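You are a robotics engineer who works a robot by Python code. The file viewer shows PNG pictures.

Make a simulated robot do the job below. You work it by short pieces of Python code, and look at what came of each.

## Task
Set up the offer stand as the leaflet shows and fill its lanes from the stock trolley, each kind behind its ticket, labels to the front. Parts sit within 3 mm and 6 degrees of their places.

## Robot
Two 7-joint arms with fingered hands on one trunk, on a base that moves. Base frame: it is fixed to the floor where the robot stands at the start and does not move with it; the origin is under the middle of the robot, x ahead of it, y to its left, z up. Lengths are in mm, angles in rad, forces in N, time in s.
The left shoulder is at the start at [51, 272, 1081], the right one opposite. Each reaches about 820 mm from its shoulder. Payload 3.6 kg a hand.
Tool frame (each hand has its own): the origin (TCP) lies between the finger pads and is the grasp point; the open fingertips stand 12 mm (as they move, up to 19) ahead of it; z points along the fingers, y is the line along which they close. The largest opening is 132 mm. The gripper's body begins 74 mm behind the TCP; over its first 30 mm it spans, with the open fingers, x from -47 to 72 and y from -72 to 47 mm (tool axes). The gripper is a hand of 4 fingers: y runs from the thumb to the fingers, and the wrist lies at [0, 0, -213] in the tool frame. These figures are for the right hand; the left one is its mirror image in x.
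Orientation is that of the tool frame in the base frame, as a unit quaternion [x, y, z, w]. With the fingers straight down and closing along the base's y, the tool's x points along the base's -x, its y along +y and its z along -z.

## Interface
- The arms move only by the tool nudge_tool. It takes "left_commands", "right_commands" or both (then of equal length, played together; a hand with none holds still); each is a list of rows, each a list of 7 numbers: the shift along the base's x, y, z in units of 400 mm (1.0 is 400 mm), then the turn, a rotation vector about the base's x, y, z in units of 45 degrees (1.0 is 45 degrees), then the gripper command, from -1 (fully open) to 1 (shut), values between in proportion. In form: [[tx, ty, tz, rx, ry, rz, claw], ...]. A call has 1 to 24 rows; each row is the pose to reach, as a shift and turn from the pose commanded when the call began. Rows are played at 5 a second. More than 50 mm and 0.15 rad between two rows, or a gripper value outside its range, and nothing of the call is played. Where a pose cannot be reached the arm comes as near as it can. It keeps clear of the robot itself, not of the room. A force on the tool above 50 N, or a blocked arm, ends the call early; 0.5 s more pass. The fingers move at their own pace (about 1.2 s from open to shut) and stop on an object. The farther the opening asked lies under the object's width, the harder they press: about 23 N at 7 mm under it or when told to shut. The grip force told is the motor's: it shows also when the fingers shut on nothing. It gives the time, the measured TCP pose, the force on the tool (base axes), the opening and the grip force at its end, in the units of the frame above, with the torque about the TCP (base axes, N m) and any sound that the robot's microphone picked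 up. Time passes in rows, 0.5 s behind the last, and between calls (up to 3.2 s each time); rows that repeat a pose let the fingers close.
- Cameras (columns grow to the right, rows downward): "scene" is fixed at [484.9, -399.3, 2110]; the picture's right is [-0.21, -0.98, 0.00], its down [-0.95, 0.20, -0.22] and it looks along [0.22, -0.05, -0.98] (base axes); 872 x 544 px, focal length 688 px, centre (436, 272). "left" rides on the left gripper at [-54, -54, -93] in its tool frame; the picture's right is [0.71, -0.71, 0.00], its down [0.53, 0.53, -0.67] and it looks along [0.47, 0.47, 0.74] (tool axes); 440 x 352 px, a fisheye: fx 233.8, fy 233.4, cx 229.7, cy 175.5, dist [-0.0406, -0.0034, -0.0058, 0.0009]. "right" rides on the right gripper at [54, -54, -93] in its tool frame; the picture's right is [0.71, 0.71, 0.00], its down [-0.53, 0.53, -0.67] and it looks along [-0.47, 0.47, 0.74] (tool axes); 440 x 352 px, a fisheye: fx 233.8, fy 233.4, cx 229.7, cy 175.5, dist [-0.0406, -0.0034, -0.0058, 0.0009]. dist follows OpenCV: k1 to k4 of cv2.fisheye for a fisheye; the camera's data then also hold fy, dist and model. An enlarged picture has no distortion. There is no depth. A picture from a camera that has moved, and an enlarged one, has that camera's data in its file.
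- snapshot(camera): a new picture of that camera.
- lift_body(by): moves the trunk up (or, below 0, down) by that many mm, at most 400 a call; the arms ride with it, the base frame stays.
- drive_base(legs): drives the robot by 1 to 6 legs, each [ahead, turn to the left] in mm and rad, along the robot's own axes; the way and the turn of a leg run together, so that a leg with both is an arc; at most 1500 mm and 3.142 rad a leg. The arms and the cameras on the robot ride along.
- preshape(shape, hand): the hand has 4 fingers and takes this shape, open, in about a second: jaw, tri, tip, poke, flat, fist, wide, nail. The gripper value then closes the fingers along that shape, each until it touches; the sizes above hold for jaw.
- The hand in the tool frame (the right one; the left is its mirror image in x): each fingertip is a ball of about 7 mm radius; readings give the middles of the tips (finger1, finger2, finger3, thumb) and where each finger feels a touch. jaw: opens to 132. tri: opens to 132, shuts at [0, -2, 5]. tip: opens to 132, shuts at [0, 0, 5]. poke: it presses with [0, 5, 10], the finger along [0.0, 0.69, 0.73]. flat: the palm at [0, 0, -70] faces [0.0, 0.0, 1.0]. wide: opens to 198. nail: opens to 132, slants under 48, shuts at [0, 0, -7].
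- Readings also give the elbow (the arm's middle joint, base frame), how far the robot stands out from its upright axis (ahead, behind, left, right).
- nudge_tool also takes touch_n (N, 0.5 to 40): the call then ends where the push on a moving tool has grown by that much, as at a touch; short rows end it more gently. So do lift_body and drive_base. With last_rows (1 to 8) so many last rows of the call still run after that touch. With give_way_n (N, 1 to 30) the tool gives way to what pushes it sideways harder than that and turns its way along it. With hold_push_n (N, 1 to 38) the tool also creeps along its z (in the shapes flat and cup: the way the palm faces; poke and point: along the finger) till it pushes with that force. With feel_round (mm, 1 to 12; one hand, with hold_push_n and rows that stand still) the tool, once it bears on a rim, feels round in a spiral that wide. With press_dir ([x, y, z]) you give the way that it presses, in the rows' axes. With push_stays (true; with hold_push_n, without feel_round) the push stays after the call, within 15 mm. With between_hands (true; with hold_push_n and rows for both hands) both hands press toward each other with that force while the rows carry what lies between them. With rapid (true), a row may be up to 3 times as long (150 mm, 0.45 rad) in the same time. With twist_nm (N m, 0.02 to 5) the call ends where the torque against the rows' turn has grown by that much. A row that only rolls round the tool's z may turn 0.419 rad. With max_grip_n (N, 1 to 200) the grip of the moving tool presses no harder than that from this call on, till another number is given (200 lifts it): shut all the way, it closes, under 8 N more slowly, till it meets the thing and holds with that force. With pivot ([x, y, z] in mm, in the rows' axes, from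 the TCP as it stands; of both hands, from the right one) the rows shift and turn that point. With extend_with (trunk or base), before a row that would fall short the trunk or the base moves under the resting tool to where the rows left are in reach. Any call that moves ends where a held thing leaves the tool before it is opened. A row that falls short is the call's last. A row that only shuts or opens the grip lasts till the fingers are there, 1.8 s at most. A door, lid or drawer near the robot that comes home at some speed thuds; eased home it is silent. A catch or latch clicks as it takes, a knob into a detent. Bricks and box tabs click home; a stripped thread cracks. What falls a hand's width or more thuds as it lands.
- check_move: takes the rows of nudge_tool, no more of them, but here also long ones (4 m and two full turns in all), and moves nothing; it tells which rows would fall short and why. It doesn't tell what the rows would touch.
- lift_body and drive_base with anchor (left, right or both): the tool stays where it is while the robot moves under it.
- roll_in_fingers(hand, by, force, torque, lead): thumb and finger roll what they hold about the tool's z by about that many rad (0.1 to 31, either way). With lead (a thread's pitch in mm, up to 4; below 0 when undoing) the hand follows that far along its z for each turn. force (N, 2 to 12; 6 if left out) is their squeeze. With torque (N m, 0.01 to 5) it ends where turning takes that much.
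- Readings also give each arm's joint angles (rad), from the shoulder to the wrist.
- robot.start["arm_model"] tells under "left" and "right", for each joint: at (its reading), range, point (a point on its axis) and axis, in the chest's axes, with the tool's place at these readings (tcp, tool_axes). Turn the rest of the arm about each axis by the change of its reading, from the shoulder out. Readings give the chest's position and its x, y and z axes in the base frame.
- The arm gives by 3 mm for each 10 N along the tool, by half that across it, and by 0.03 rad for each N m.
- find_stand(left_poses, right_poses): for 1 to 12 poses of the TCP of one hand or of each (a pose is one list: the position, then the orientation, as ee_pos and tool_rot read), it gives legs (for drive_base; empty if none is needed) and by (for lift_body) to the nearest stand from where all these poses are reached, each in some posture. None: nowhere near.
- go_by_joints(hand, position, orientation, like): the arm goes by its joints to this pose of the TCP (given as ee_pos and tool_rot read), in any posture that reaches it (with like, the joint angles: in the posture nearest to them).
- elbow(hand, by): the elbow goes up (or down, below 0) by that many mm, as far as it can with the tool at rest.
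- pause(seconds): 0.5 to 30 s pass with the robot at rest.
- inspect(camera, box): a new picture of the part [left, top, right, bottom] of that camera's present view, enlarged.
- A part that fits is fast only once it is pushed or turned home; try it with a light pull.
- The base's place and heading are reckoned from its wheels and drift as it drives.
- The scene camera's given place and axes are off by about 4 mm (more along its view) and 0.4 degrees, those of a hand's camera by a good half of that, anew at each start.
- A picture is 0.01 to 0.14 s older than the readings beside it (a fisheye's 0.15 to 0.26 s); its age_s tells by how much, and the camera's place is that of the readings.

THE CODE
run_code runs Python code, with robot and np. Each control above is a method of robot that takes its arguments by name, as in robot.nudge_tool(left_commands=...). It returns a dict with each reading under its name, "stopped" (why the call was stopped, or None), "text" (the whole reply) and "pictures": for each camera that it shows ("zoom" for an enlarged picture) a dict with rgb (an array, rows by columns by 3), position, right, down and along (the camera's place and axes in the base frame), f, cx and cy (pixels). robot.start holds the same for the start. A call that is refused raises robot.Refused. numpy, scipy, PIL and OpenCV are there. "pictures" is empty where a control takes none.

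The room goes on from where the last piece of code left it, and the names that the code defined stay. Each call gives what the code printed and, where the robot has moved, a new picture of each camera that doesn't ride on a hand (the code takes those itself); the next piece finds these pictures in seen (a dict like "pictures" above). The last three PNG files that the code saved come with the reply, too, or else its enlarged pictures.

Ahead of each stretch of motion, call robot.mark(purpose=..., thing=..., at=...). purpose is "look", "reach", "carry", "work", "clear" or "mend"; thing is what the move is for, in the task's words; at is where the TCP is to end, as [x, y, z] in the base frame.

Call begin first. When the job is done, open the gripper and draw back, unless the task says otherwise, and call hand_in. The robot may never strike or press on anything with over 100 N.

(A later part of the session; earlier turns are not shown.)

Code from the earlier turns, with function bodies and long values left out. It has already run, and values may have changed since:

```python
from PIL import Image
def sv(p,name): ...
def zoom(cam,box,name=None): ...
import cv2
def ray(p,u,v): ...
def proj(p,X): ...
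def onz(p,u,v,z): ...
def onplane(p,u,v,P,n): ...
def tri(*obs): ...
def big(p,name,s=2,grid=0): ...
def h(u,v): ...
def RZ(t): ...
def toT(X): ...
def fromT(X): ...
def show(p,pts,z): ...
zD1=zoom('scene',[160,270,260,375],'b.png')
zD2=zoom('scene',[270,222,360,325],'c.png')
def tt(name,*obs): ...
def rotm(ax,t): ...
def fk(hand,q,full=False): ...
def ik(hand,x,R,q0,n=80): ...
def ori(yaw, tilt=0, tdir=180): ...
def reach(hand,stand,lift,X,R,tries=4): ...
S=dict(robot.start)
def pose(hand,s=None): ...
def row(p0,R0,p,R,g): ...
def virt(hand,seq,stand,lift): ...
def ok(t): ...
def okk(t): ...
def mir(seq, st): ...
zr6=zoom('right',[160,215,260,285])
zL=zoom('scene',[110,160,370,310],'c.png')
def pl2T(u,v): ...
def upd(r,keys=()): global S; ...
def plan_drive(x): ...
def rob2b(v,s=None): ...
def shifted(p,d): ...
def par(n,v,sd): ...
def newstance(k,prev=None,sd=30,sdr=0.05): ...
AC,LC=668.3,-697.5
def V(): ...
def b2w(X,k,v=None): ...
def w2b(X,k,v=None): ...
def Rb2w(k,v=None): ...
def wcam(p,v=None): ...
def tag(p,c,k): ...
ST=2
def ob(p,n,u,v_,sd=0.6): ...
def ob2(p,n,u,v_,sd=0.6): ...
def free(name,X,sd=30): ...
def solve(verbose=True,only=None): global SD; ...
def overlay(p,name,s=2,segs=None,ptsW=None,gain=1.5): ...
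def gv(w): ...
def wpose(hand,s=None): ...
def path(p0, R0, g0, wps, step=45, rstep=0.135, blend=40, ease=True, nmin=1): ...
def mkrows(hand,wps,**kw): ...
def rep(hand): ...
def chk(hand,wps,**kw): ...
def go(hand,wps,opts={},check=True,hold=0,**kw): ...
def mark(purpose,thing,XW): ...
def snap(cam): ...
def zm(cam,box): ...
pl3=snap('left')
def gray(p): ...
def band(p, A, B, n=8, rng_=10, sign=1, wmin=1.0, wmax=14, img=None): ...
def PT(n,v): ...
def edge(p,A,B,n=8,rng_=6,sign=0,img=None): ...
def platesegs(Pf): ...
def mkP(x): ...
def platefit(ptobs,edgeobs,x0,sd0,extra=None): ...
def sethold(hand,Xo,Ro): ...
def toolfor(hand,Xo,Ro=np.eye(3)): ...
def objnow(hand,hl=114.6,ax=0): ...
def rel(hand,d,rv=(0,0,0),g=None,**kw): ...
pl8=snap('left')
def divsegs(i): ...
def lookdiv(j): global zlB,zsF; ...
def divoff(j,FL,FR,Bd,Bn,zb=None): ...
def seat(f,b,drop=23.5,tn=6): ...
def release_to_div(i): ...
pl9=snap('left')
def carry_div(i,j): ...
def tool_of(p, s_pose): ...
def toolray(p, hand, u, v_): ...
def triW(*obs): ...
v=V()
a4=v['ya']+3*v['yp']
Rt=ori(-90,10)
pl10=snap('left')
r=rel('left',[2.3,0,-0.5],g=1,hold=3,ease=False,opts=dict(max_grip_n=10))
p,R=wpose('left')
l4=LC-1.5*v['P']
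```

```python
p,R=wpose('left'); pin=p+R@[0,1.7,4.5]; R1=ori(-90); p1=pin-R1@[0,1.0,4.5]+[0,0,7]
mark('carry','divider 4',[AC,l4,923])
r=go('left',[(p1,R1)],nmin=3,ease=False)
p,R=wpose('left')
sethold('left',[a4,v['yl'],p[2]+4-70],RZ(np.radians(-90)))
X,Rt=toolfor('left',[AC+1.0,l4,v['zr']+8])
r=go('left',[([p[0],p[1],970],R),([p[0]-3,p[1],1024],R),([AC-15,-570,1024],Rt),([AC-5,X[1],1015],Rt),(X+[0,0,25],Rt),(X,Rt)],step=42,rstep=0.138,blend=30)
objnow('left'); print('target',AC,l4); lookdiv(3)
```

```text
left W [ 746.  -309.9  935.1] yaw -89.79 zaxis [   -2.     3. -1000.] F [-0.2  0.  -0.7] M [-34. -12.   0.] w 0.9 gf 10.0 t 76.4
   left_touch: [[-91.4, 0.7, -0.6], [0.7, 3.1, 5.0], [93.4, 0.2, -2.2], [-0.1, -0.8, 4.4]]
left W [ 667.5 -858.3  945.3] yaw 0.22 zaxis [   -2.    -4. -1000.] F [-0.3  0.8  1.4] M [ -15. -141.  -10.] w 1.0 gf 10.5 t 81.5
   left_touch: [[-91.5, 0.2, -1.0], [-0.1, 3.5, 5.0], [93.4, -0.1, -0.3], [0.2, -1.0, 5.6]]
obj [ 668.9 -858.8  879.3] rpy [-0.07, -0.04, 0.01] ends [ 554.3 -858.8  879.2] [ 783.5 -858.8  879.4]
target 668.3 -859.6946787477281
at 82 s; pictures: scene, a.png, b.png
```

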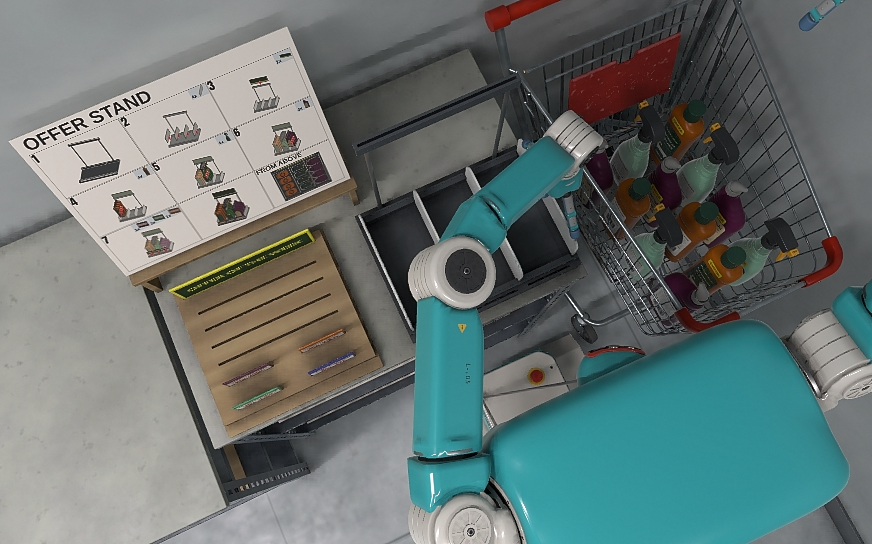

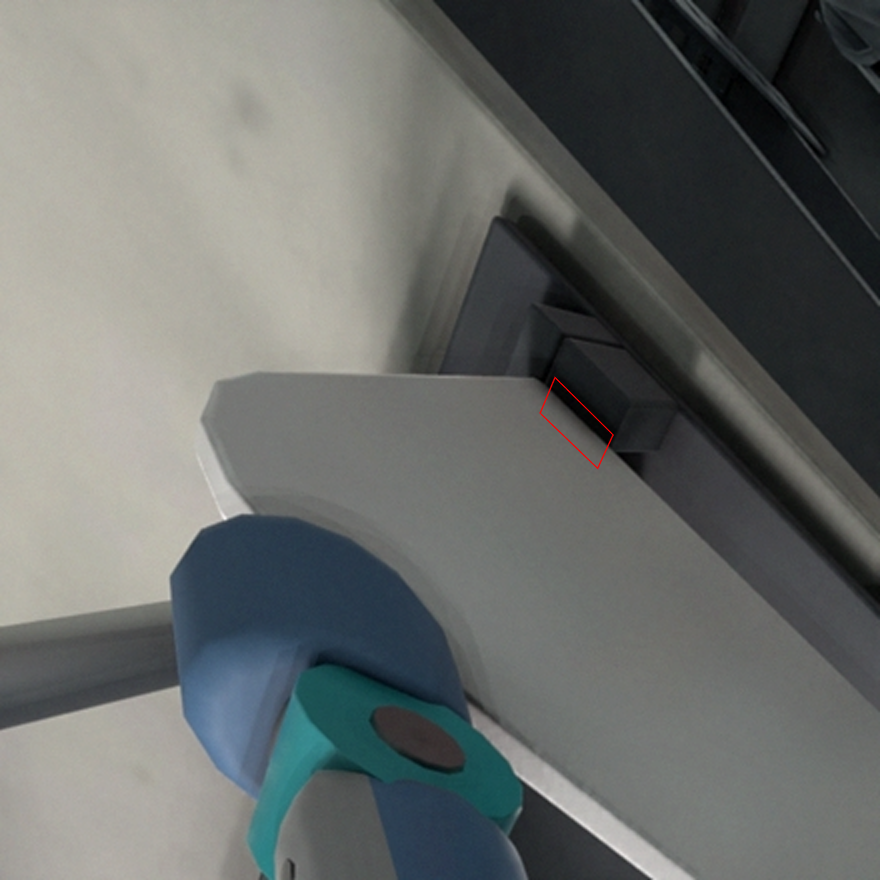

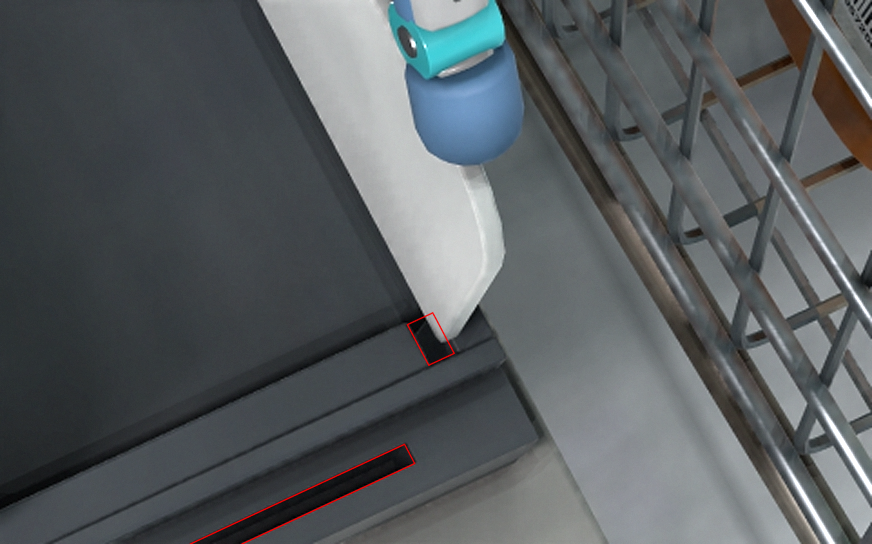

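```python
f,b=divoff(3,(440,343),(459,335),(537,378),(549,372),zb=875.5)
c=wcam(zsF); print(onz(c,257,0,875.5),onz(c,440,343,875.5))
big(zlB,'a.png'); im=np.clip(np.asarray(zlB['rgb']).astype(float)*3.0,0,255).astype(np.uint8)[130:250,230:350]; Image.fromarray(cv2.resize(im,None,fx=7,fy=7,interpolation=cv2.INTER_CUBIC)).save('a.png')
```

```text
obj [ 668.9 -858.8  879.3] rpy [-0.07, -0.04, 0.01] ends [ 554.3 -858.8  879.2] [ 783.5 -858.8  879.4]
front off [ 0.9 -1.6] back off [ 0.1 -0.2]
[ 621.7 -859.2  875.5] [ 554.6 -859.5  875.5]
at 82 s; pictures: a.png
```

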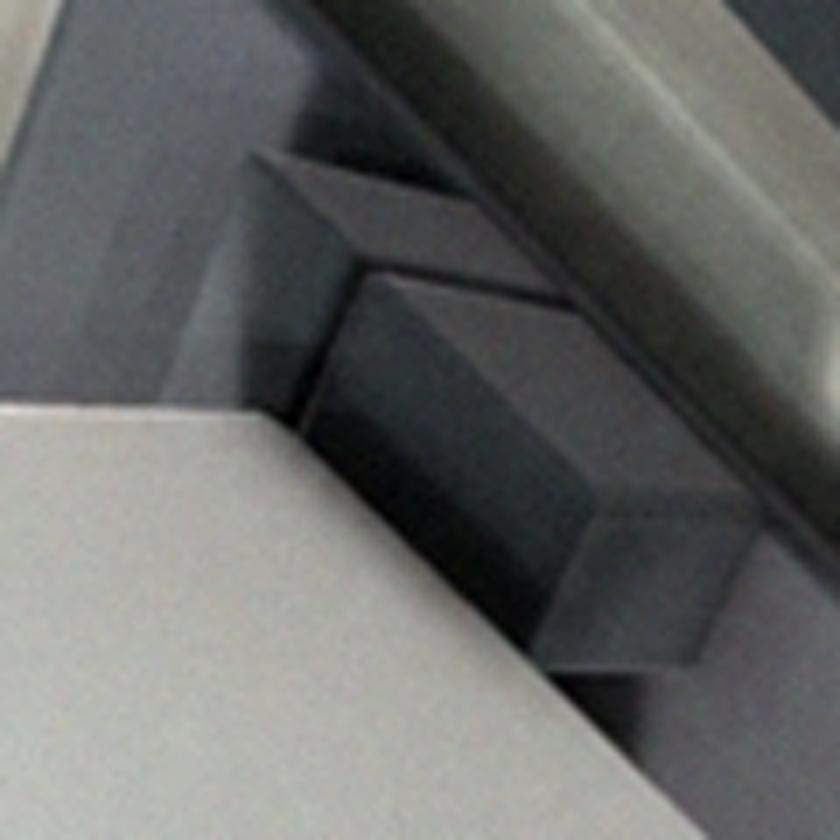

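```python
r=upd(robot.pause(seconds=0.5)); rep('left'); lookdiv(3)
f,b=divoff(3,(440,343),(459,335),(534,378),(547,387),zb=875.5)
```

```text
left W [ 667.4 -858.4  945. ] yaw 0.11 zaxis [    2.    -2. -1000.] F [-1.3  0.1  1.1] M [ -18. -192.   20.] w 1.0 gf 10.0 t 82.0
   left_mean force: [-0.61, -0.03, 1.29]
   left_touch: [[-91.8, -1.0, -1.3], [0.2, 2.1, 5.2], [93.8, 0.4, -0.4], [-0.4, -0.7, 4.6]]
   right_mean force: [-0.28, -0.55, 0.24]
obj [ 669.1 -858.8  879. ] rpy [0.01, -0.28, -0.11] ends [ 554.5 -858.6  878.4] [ 783.7 -859.   879.6]
front off [ 0.9 -1.6] back off [ 0.8 -1.6]
at 82 s; pictures: scene, a.png, b.png
```

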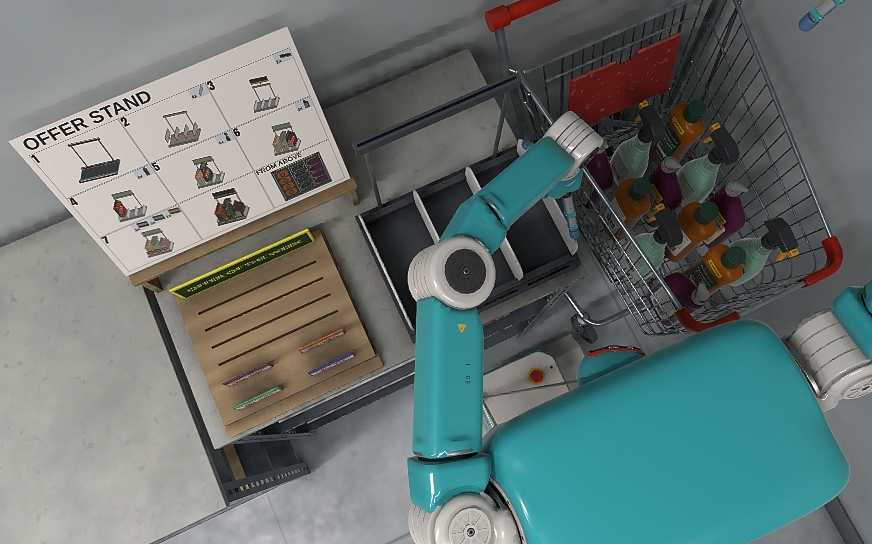

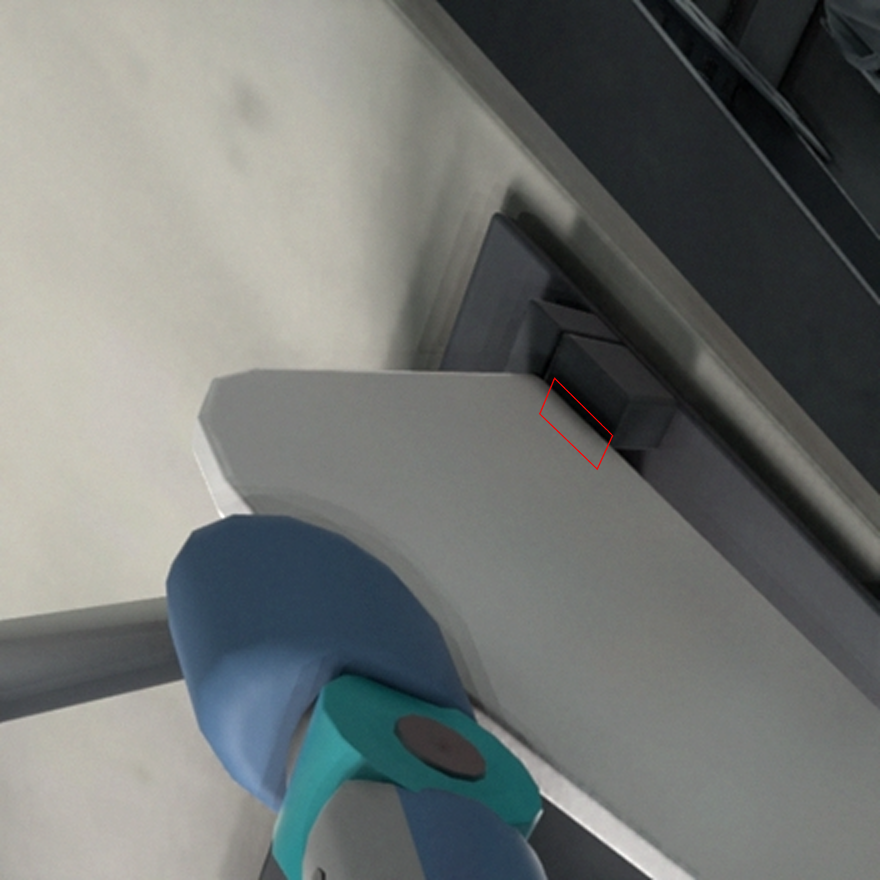

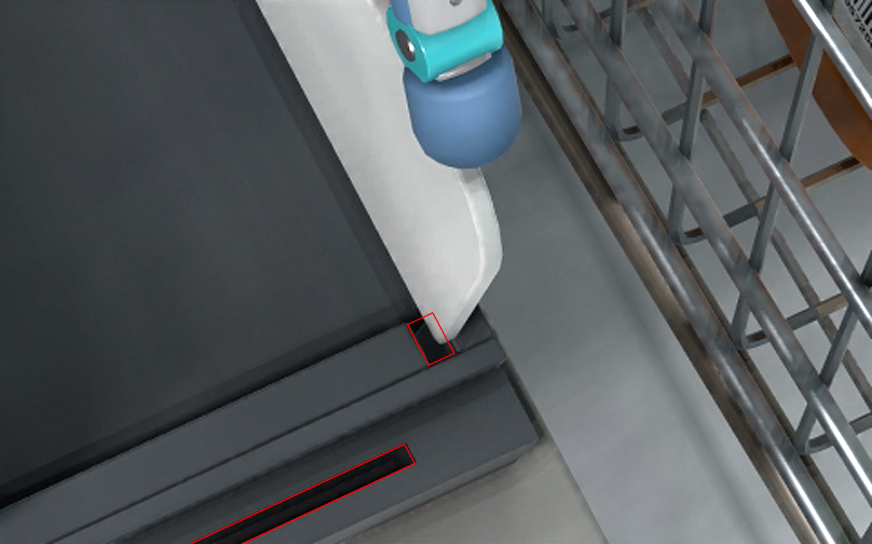

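```python
def seat(f,b,drop=23.5,tn=6,up=-1):
    p,R=wpose('left'); d=np.r_[-(f+b)/2,0]; R2=RZ((f[1]-b[1])/229)@R
    rows=mkrows('left',[(p+d+[0,0,up],R2)],ease=False)
    for z in list(np.arange(-up+1,7,1.7))+list(np.linspace(9,drop,6)): rows+=mkrows('left',[(p+d+[0,0,-z],R2)],ease=False)
    r=upd(robot.nudge_tool(left_commands=rows,touch_n=tn)); rep('left'); objnow('left')
seat(np.array([1.0,-1.9]),np.array([1.0,-0.8]),drop=22,up=2); lookdiv(3)
```

```text
STOPPED: stopped in row 12 (left hand): the force on the tool changed by as much as was asked; the commanded pose now lies on the row's line, as far along as the tool got
left W [ 666.  -859.6  925.6] yaw 0.33 zaxis [    3.    -4. -1000.] F [-2.5  1.1  3.9] M [  11. -199.   30.] w 1.1 gf 9.7 t 85.3
   left_touch: [[-91.7, 0.9, -0.8], [-0.4, 2.5, 5.5], [93.3, -0.5, -0.7], [-0.5, -1.1, 4.6]]
obj [ 667.7 -860.2  859.6] rpy [-0.11, -0.38, 0.12] ends [ 553.1 -860.5  858.9] [ 782.3 -860.   860.4]
at 85 s; pictures: scene, a.png, b.png
```

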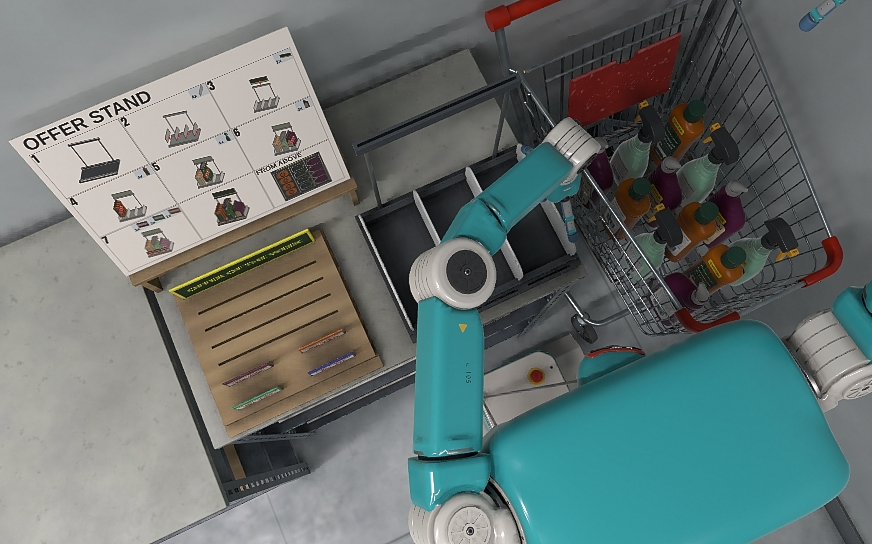

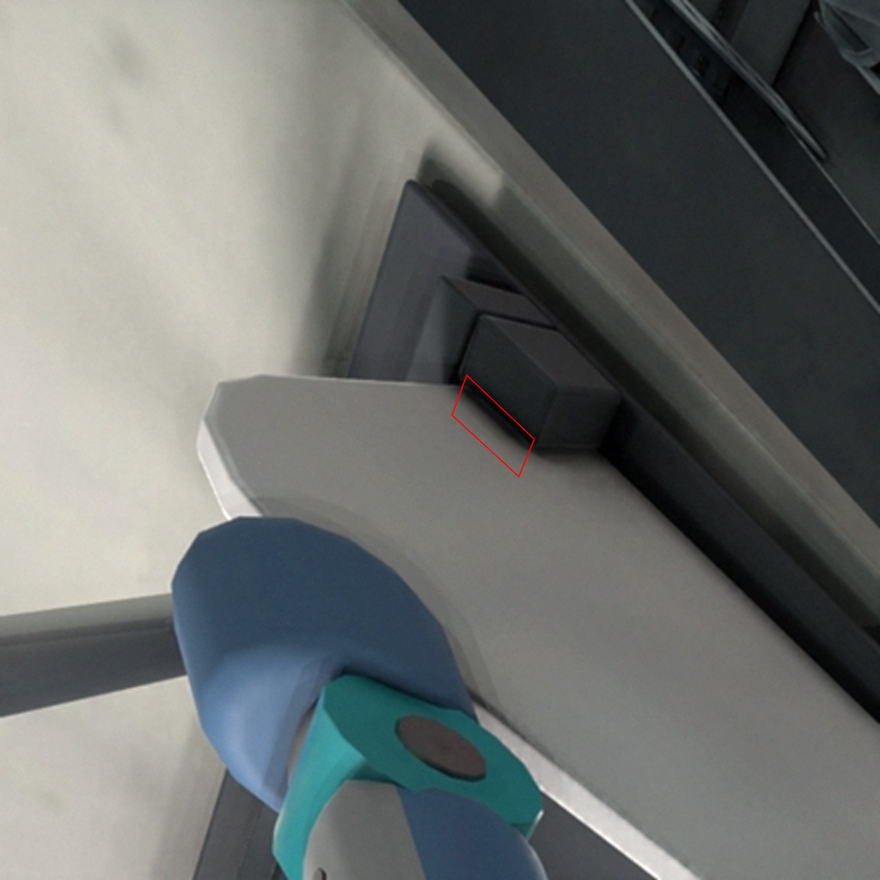

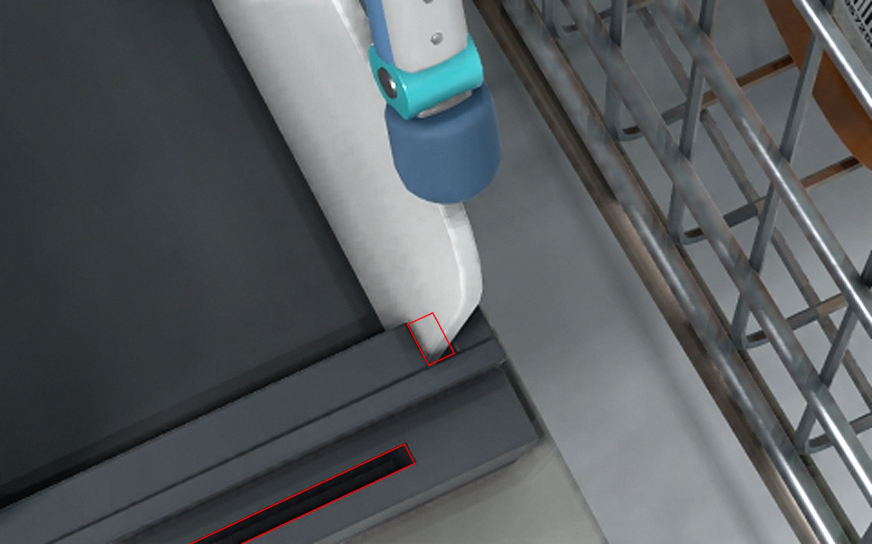

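```python
print('ledge',triW((zL,78,443),(zr6,*h(716,383))),triW((zL,72,432),(zr6,*h(716,400))), triW((zL,53,411),(zr6,*h(697,435))))
v=V()
def chest():
    return np.array(S['chest position'],float),np.array(S['chest axes'],float).T
def myik(hand,X,R,dz=0,q0=None):
    c,A=chest(); x=A.T@(w2b(X,ST)-c-[0,0,dz]); Rc=A.T@Rb2w(ST).T@R
    return ik(hand,x,Rc,q0 if q0 is not None else S[hand+'_joint angles'])
for dz in (60,100,140,180,220):
    o=[]
    for X in ([783.2,-311.4,941],[796,-697.5,1250],[796,-697.5,1222]):
        q,e,er=myik('left',X,ori(-90),dz); o.append((round(e,1),round(q[3],2),round(q[5],2),round(q[6],2)))
    print(dz,o)
for dz in (100,140,180,220):
    D=np.array([0,0,dz])
    print(dz,chk('left',[([668,-840,1000]-D*0,ori(0)),([700,-520,1000],ori(-50)),([783,-311,990]-D,ori(-90)),([783,-311,941]-D,ori(-90))]),'|',chk('left',[([668,-840,1000],ori(0)),([700,-500,1100],ori(-90)),([760,-560,1260]-D,ori(-90)),([800,-700,1255]-D,ori(-90)),([800,-700,1222]-D,ori(-90))]))
```

```text
ledge (array([ 821.1, -126.3,  938. ]), [0.3, 0.3]) (array([ 824.8, -126. ,  944.1]), [1.3, 1.3]) (array([ 836.1, -126.3,  955.2]), [0.8, 0.8])
60 [(np.float64(0.0), np.float64(1.03), np.float64(1.21), np.float64(-2.92)), (np.float64(9.6), np.float64(0.05), np.float64(1.89), np.float64(-2.72)), (np.float64(1.0), np.float64(0.19), np.float64(1.83), np.float64(-2.64))]
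100 [(np.float64(0.0), np.float64(0.96), np.float64(1.14), np.float64(-2.95)), (np.float64(0.2), np.float64(0.36), np.float64(1.79), np.float64(-2.56)), (np.float64(0.1), np.float64(0.54), np.float64(1.72), np.float64(-2.47))]
140 [(np.float64(0.1), np.float64(0.86), np.float64(1.09), np.float64(-2.99)), (np.float64(0.0), np.float64(0.59), np.float64(1.7), np.float64(-2.45)), (np.float64(0.2), np.float64(0.67), np.float64(1.64), np.float64(-2.4))]
180 [(np.float64(2.9), np.float64(0.75), np.float64(1.16), np.float64(-3.0)), (np.float64(0.1), np.float64(0.7), np.float64(1.62), np.float64(-2.39)), (np.float64(0.1), np.float64(0.74), np.float64(1.57), np.float64(-2.37))]
220 [(np.float64(10.2), np.float64(0.69), np.float64(1.08), np.float64(-3.0)), (np.float64(0.1), np.float64(0.75), np.float64(1.54), np.float64(-2.36)), (np.float64(0.1), np.float64(0.77), np.float64(1.5), np.float64(-2.35))]
100 every row is in reach | every row is in reach
140 every row is in reach | every row is in reach
180 left hand would fall short: row 17 (row 17: joint 7 at its end (1 is at the shoulder); short by 10.0 mm and 0.0 rad; another posture of the arm reaches the last pose; with extend_with the robot looks for a place from which the rows are in reach) | every row is in reach
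220 left hand would fall short: row 17, 18 (row 17: joint 7 at its end (1 is at the shoulder); short by 21.0 mm and 0.017 rad; another posture of the arm reaches the last pose; with extend_with the robot looks for a place from which the rows are in reach) | every row is in reach
at 85 s; pictures: scene
```

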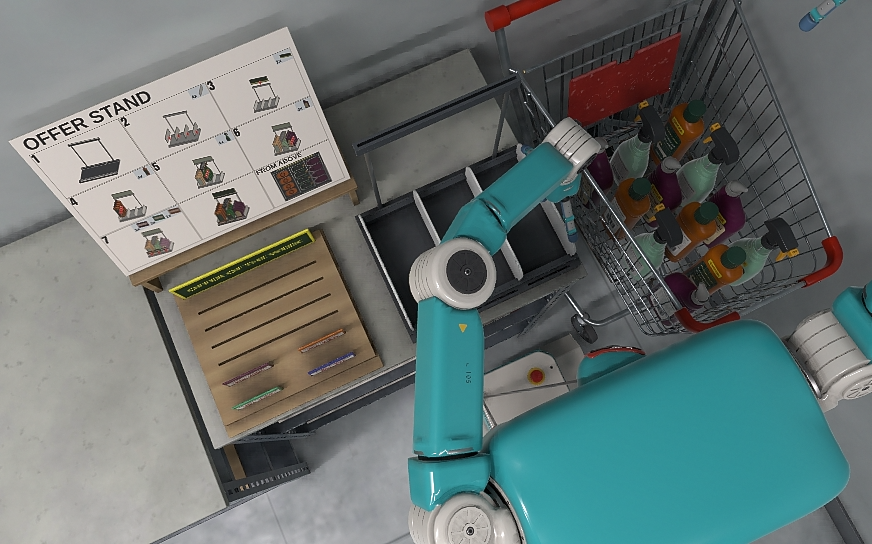

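```python
p,R=wpose('left'); HA,HL,HZ=783.3,-311.4,945.5
mark('clear','divider 4',p+[0,0,45])
r=go('left',[(p,R,gv(15))],hold=2,nmin=1,ease=False)
assert all(not isinstance(t,(list,tuple,np.ndarray)) for t in (r.get('left_touch',[0]*4)[1],r.get('left_touch',[0]*4)[3]))
mark('reach','header card',[HA,HL,941])
r=go('left',[(p+[0,0,60],R),([685,-560,995],ori(-55)),([HA-8,HL,1000],ori(-90)),([HA,HL,964],ori(-90))],blend=30)
hs=[(np.array([HA+d,HL-129.5,HZ]),np.array([HA+d,HL+129.5,HZ])) for d in (-2,2)]
pl11=snap('left'); overlay(pl11,'a.png',segs=hs,gain=1.1)
zl14=zm('left',[70,0,230,140]); overlay(zl14,'b.png',segs=hs,gain=1.2)
print(S['left_fingertips'])
```

```text
left W [ 668.2 -859.3  925. ] yaw 0.22 zaxis [   -0.    -2. -1000.] F [ 0.7 -0.8 -0.1] M [12.  7.  0.] w 15.9 gf 0.1 t 87.6
   left_mean force: [-0.88, -0.2, 1.89]
   right_mean force: [0.09, 0.17, 0.04]
left W [ 782.2 -310.4  963.7] yaw -90.20 zaxis [   -2.     6. -1000.] F [-0.1  0.  -0.4] M [  2.  10. -10.] w 15.9 gf 0.1 t 91.3
[[-94.6, 0.1, -8.2], [0.1, 13.8, 5.3], [96.3, 0.0, -9.6], [-0.1, -14.2, 5.0]]
at 91 s; pictures: scene, a.png, b.png
```

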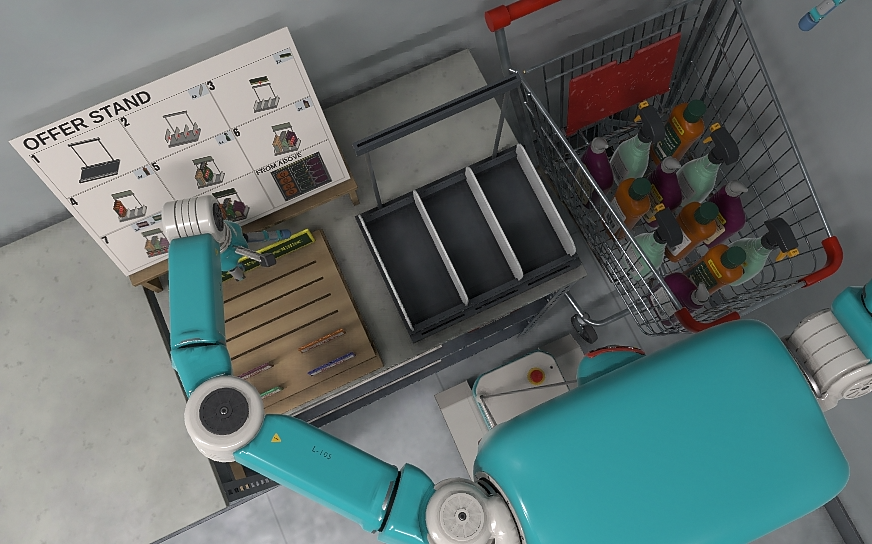

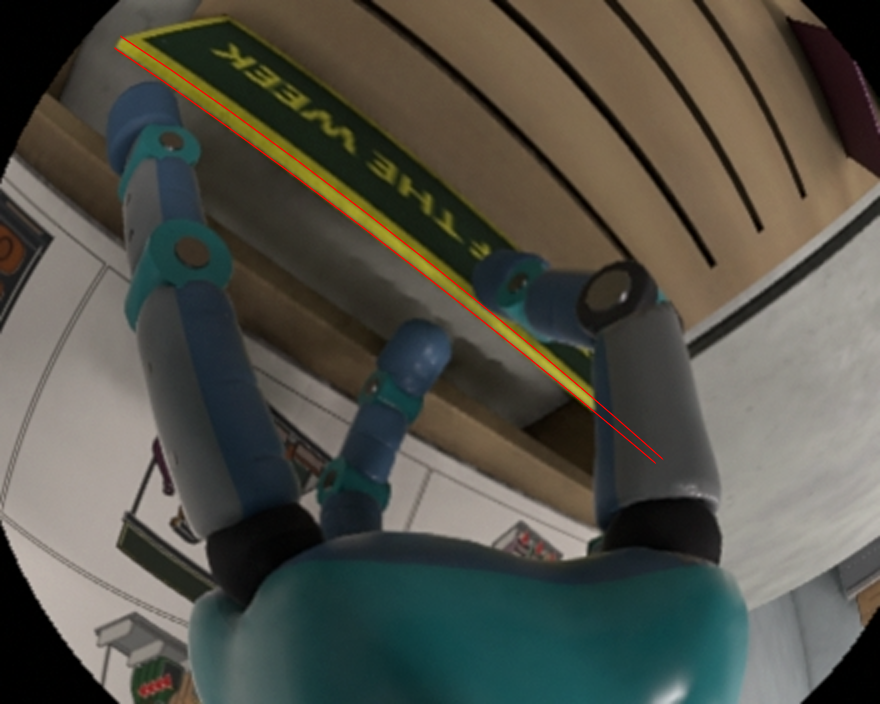

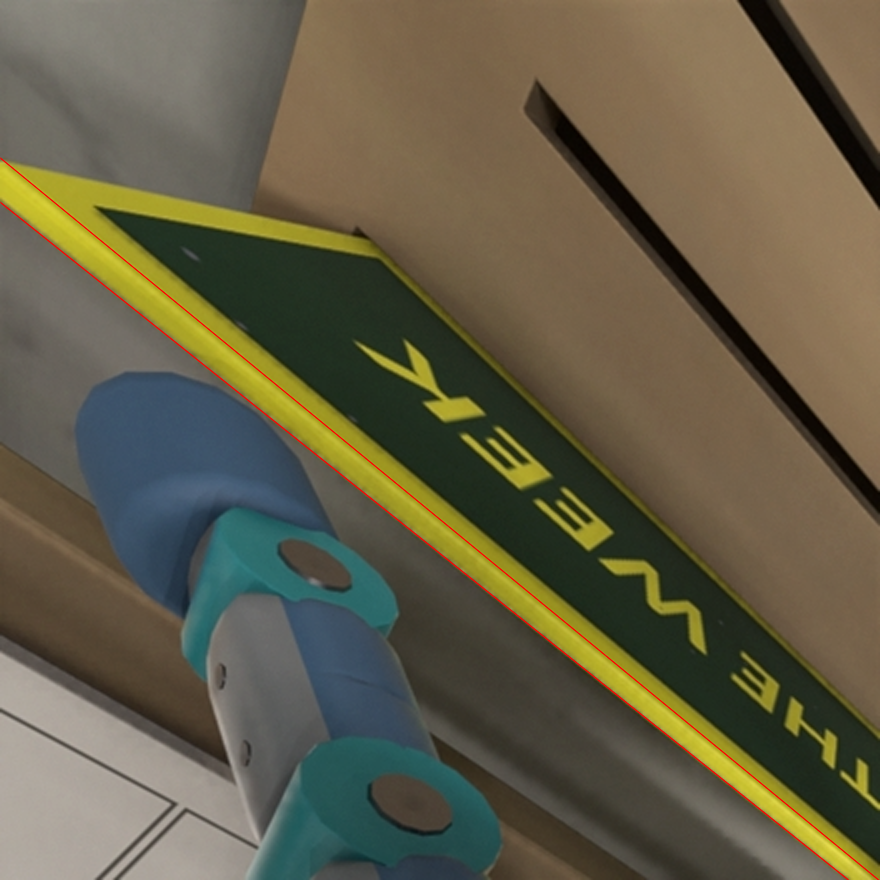

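```python
r=go('left',[([HA,HL,941],ori(-90))],opts=dict(touch_n=3),step=5,ease=False)
print(S['left_fingertips'])
p,R=wpose('left')
r=rel('left',[np.clip(HA-p[0],-1.5,1.5),0,0],g=1,hold=3,ease=False,opts=dict(max_grip_n=10))
print(S['left_fingertips'])
```

```text
STOPPED: stopped in row 5 (left hand): the force on the tool changed by as much as was asked; the commanded pose now lies on the row's line, as far along as the tool got
left W [ 783.6 -310.7  943.6] yaw -90.29 zaxis [   -6.    -2. -1000.] F [-1.9 -0.3  0.6] M [ 12. -34. -30.] w 16.0 gf 0.0 t 93.1
   left_touch: [-, [0.4, 35.4, -6.6], -, -]
[[-96.3, 0.1, -9.0], [0.5, 12.1, 3.9], [97.3, -0.1, -9.8], [-0.1, -14.2, 5.0]]
left W [ 784.1 -310.1  943.1] yaw -90.29 zaxis [   -6.    -2. -1000.] F [ 0.7 -0.2 -0.1] M [-12.  -7.   0.] w 0.3 gf 10.9 t 94.8
   left_mean force: [0.18, -0.43, 0.92]
   left_touch: [[-95.1, 0.0, -3.2], [0.1, 1.0, 5.3], [95.4, -0.6, -2.6], [0.6, -3.4, 5.0]]
   right_mean force: [0.19, -0.28, -0.06]
[[-94.8, 0.1, -8.7], [0.2, 6.0, 5.2], [94.2, -0.4, -7.9], [0.3, -7.2, 5.4]]
at 95 s; pictures: scene
```

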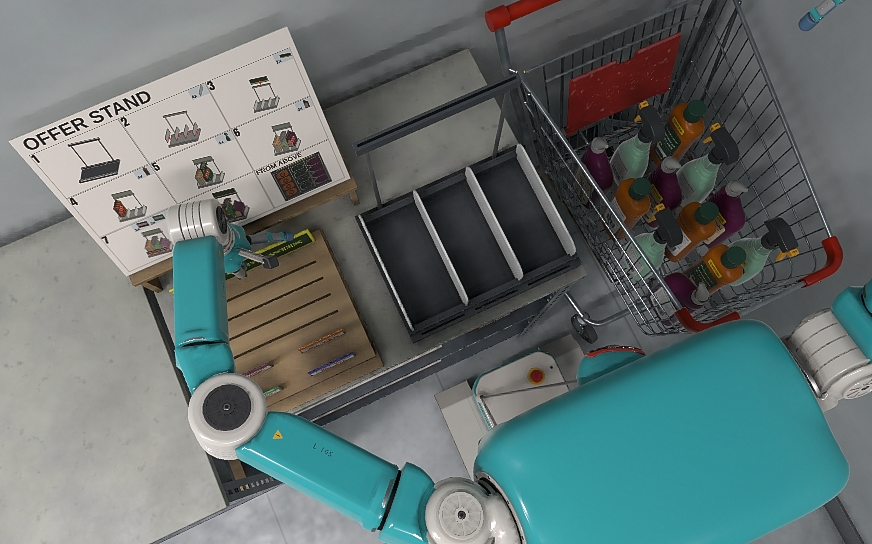

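```python
v=V(); p,R=wpose('left')
sethold('left',[HA,HL,861],RZ(np.radians(-90)))
mark('carry','header card',[v['ha'],LC,1228])
r=go('left',[(p+[0,0,30],R),(p+[-15,-10,75],R)],step=18,blend=15)
r=upd(robot.lift_body(by=160)); rep('left')
p,R=wpose('left')
X,Rt=toolfor('left',[v['ha'],LC,v['zh']+14],RZ(np.radians(-90)))
r=go('left',[([765,-370,1275],Rt),([780,-600,1278],Rt),(X+[0,0,15],Rt),(X,Rt)],step=38,blend=50)
objnow('left',129.5)
pl12=snap('left'); overlay(pl12,'a.png',gain=1.1)
zs8=zm('scene',[345,65,535,175]); overlay(zs8,'b.png',s=1,gain=1.3)
```

```text
left W [ 768.7 -322.  1018.4] yaw -90.29 zaxis [   -6.    -2. -1000.] F [ 0.6 -0.1 -1.3] M [15. 17. 40.] w 0.3 gf 9.8 t 96.6
   left_touch: [[-94.7, -0.2, -2.3], [0.4, 1.3, 5.4], [93.9, 0.1, -3.4], [0.0, -2.1, 5.3]]
left W [ 769.  -321.3 1176.7] yaw -90.29 zaxis [   -6.    -2. -1000.] F [-0.5 -0.1 -0.1] M [ -2. -10. -40.] w 0.4 gf 10.4 t 99.1
   left_touch: [[-94.7, 0.7, -3.3], [0.3, 2.6, 4.6], [93.8, -0.3, -2.7], [0.6, -1.1, 5.1]]
left W [ 795.1 -694.5 1260.2] yaw -90.29 zaxis [   -2.    -1. -1000.] F [ 0.1 -0.5  0.2] M [ 0.  0. 30.] w 0.6 gf 10.7 t 102.9
   left_touch: [[-93.8, 0.0, -3.5], [0.0, 2.1, 5.1], [94.0, -0.2, -2.7], [0.0, -1.7, 5.1]]
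obj [ 794.6 -695.8 1178.1] rpy [0.25, 0.05, -90.0] ends [ 794.6 -566.3 1178.2] [ 794.6 -825.3 1178. ]
at 103 s; pictures: scene, a.png, b.png
```

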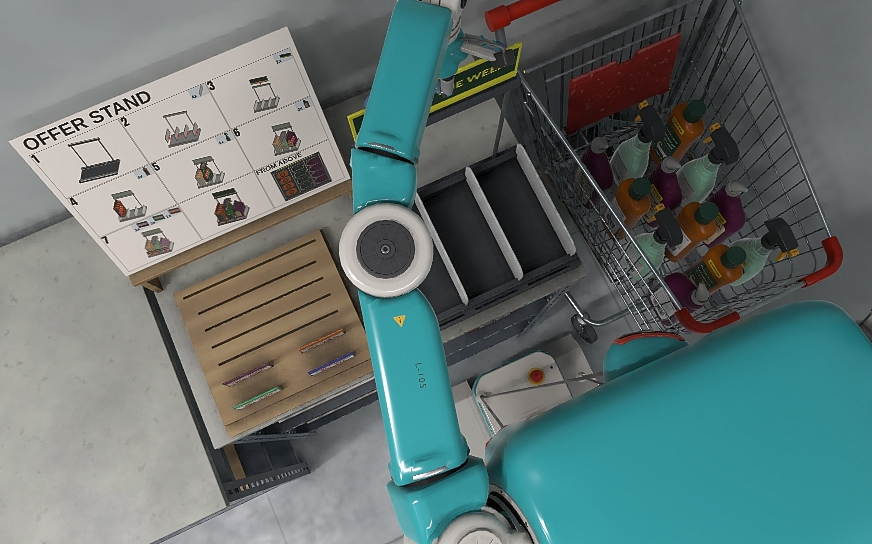

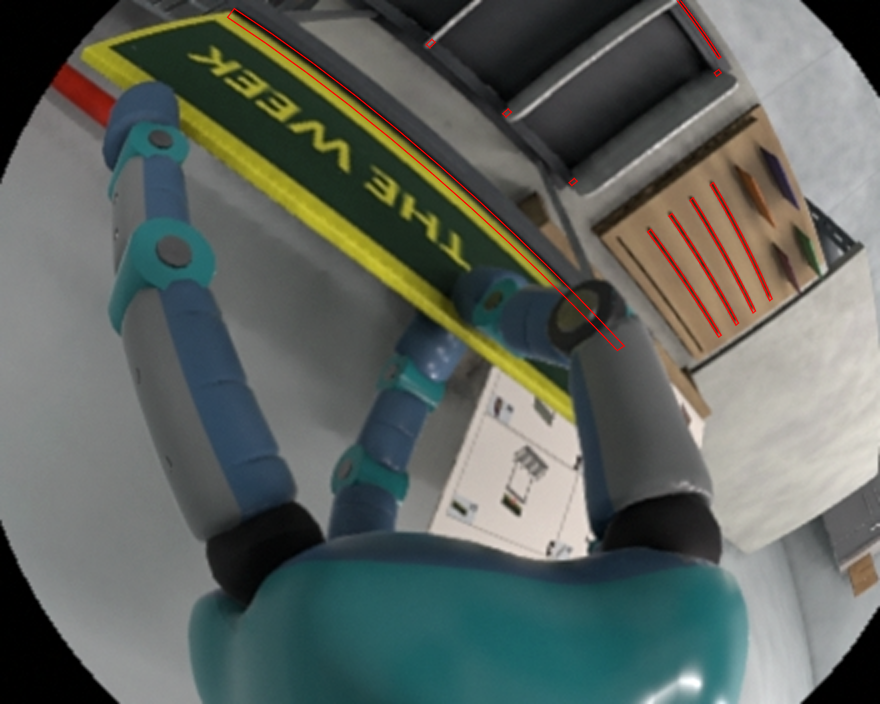

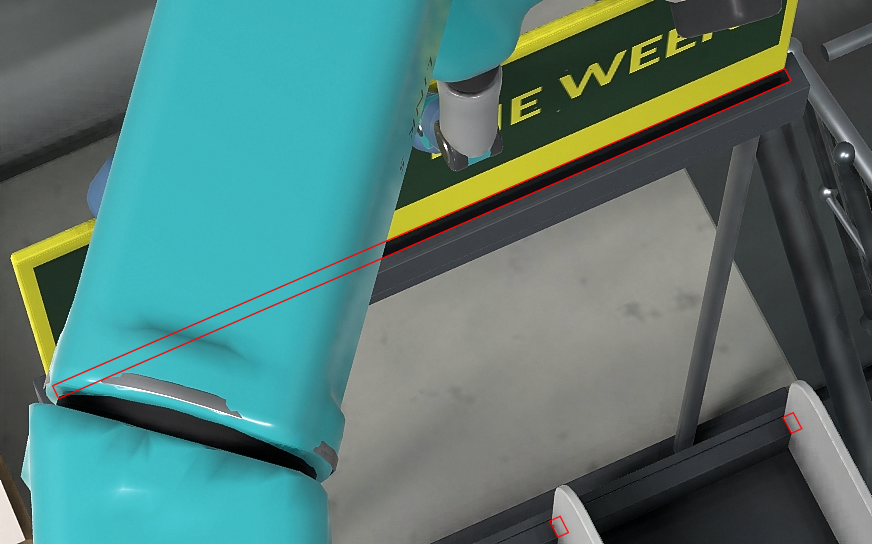

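```python
zl15=zm('left',[90,0,170,60]); overlay(zl15,'a.png',gain=1.7,segs=[])
zl16=zm('left',[170,30,290,150]); overlay(zl16,'b.png',gain=1.7,segs=[])
zs9=zm('scene',[465,55,535,105]); overlay(zs9,'c.png',s=1,gain=1.7,segs=[])
```

```text
at 103 s; pictures: a.png, b.png, c.png
```

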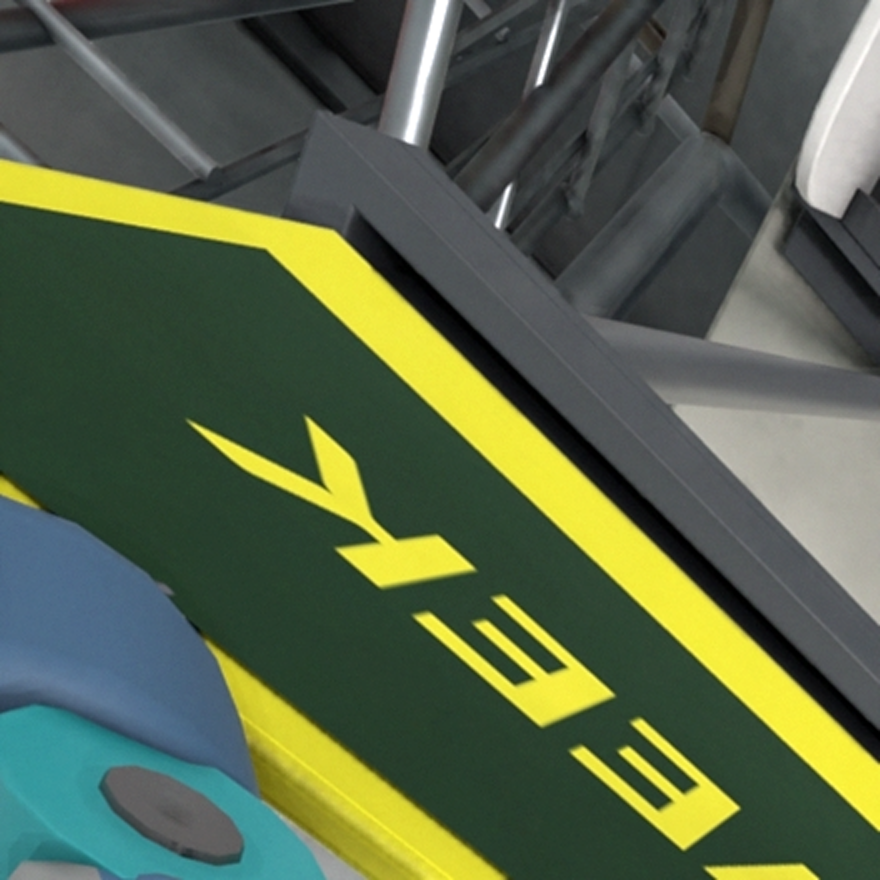

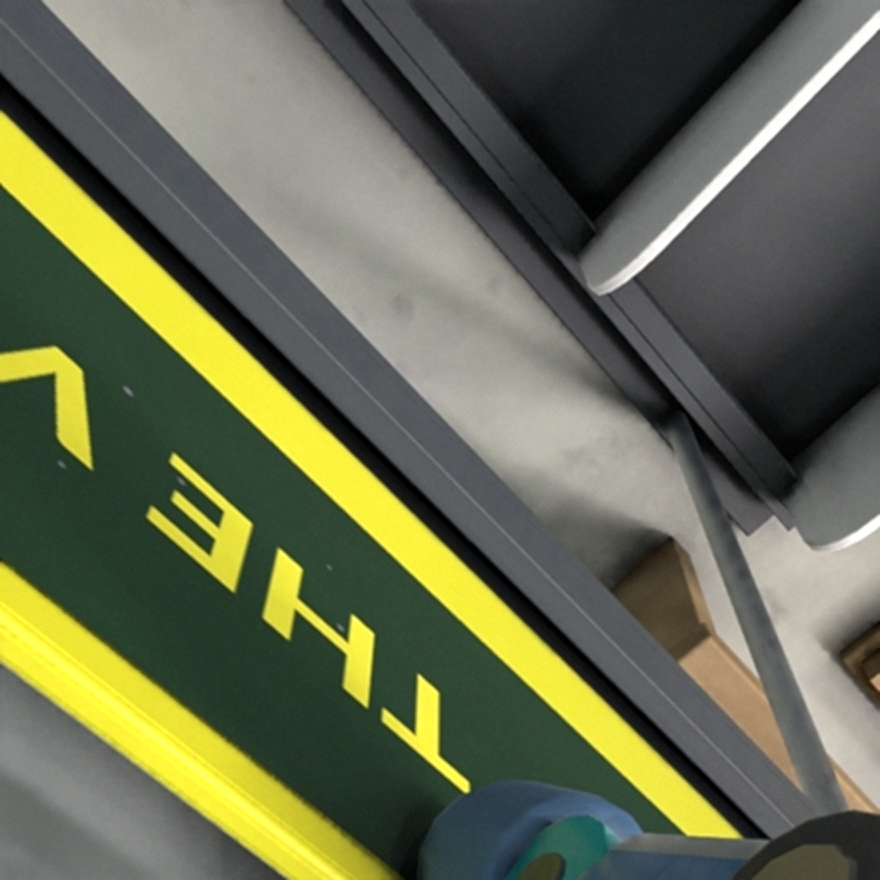

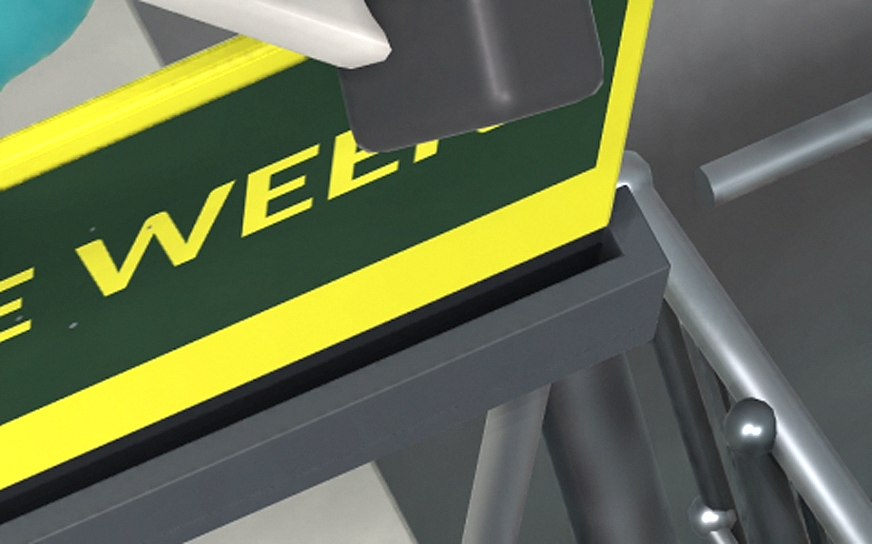

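```python
Xh,e=triW((zl15,*h(335,230)),(zs9,608,227)); Xs,e2=triW((zl15,*h(353,205)),(zs9,626,255)); print(Xh,e,Xs,e2,Xh-Xs, PT(('hs',-1,-1),v))
c15,c16,c9=wcam(zl15),wcam(zl16),wcam(zs9)
for dz in (8,12,16):
    zs_=1162.5
    print('dz',dz,'corner hand',onz(c15,*h(335,230),zs_+dz)-onz(c15,*h(353,205),zs_),'scene',onz(c9,608,227,zs_+dz)-onz(c9,626,255,zs_))
    print('   edge hand',onz(c15,*h(880,764),zs_+dz),onz(c15,*h(880,731),zs_),onz(c16,*h(742,837),zs_+dz),onz(c16,*h(766,836),zs_),' scene',onz(c9,0,490,zs_+dz),onz(c9,0,522,zs_))
# card height from the green field: top-left corner in the scene
print(triW((zs8,11,257),(pl12,*h(600,432))) if 0 else '')
p,R=wpose('left'); print(p, onz(wcam(zs8),11,257,p[2]+3))
```

```text
[ 792.2 -823.6 1175.5] [0.1, 0.1] [ 792.3 -827.8 1164.1] [0.2, 0.2] [-0.1  4.2 11.4] [ 793.5 -828.5 1162.5]
dz 8 corner hand [0.9 2.7 8. ] scene [1.3 3.1 8. ]
   edge hand [ 793.4 -761.1 1170.5] [ 792.6 -763.6 1162.5] [ 793.3 -628.4 1170.5] [ 792.6 -620.4 1162.5]  scene [ 794.5 -733.  1170.5] [ 793.7 -733.  1162.5]
dz 12 corner hand [-0.2  4.3 12. ] scene [-0.4  4.5 12. ]
   edge hand [ 792.3 -760.8 1174.5] [ 792.6 -763.6 1162.5] [ 792.2 -631.  1174.5] [ 792.6 -620.4 1162.5]  scene [ 792.7 -732.1 1174.5] [ 793.7 -733.  1162.5]
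dz 16 corner hand [-1.4  6.  16. ] scene [-2.2  5.9 16. ]
   edge hand [ 791.1 -760.5 1178.5] [ 792.6 -763.6 1162.5] [ 791.1 -633.7 1178.5] [ 792.6 -620.4 1162.5]  scene [ 791.  -731.1 1178.5] [ 793.7 -733.  1162.5]

[ 795.1 -694.5 1260.2] [ 795.5 -564.7 1263.2]
at 103 s; pictures: none, as the robot has not moved
```

```python
def insert(hand,d,R2=None,free_=8,drop=30,tn=6,slow=5):
    p,R=wpose(hand); R2=R if R2 is None else R2; d=np.r_[d[:2],0]
    zs_=list(np.linspace(min(3,free_),free_,3))+list(np.arange(free_+1.7,free_+slow+0.1,1.7)); zs_+=list(np.linspace(zs_[-1]+3,drop,max(2,int((drop-zs_[-1])/3.2))))
    rows=[]
    for z in zs_: rows+=[mkrows(hand,[(p+d+[0,0,-z],R2)],ease=False)[-1]]
    r=upd(robot.nudge_tool(**{hand+'_commands':rows},touch_n=tn)); rep(hand); return r
r=insert('left',np.array([0.7,-2.9]),free_=9,drop=33)
zl17=zm('left',[90,0,170,60]); overlay(zl17,'a.png',gain=1.7,segs=[])
zs10=zm('scene',[465,55,535,105]); overlay(zs10,'b.png',s=1,gain=1.7,segs=[])
```

```text
STOPPED: stopped in row 11 (left hand): the force on the tool changed by as much as was asked; the commanded pose now lies on the row's line, as far along as the tool got
left W [ 796.8 -698.4 1235.5] yaw -90.29 zaxis [   -2.    -1. -1000.] F [-0.8  0.8  0.7] M [ 85. -32.  20.] w 0.6 gf 9.8 t 105.8
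   left_touch: [[-93.8, -0.4, -3.1], [-0.1, 2.0, 5.2], [93.9, -0.4, -2.5], [0.6, -2.5, 5.0]]
at 106 s; pictures: scene, a.png, b.png
```

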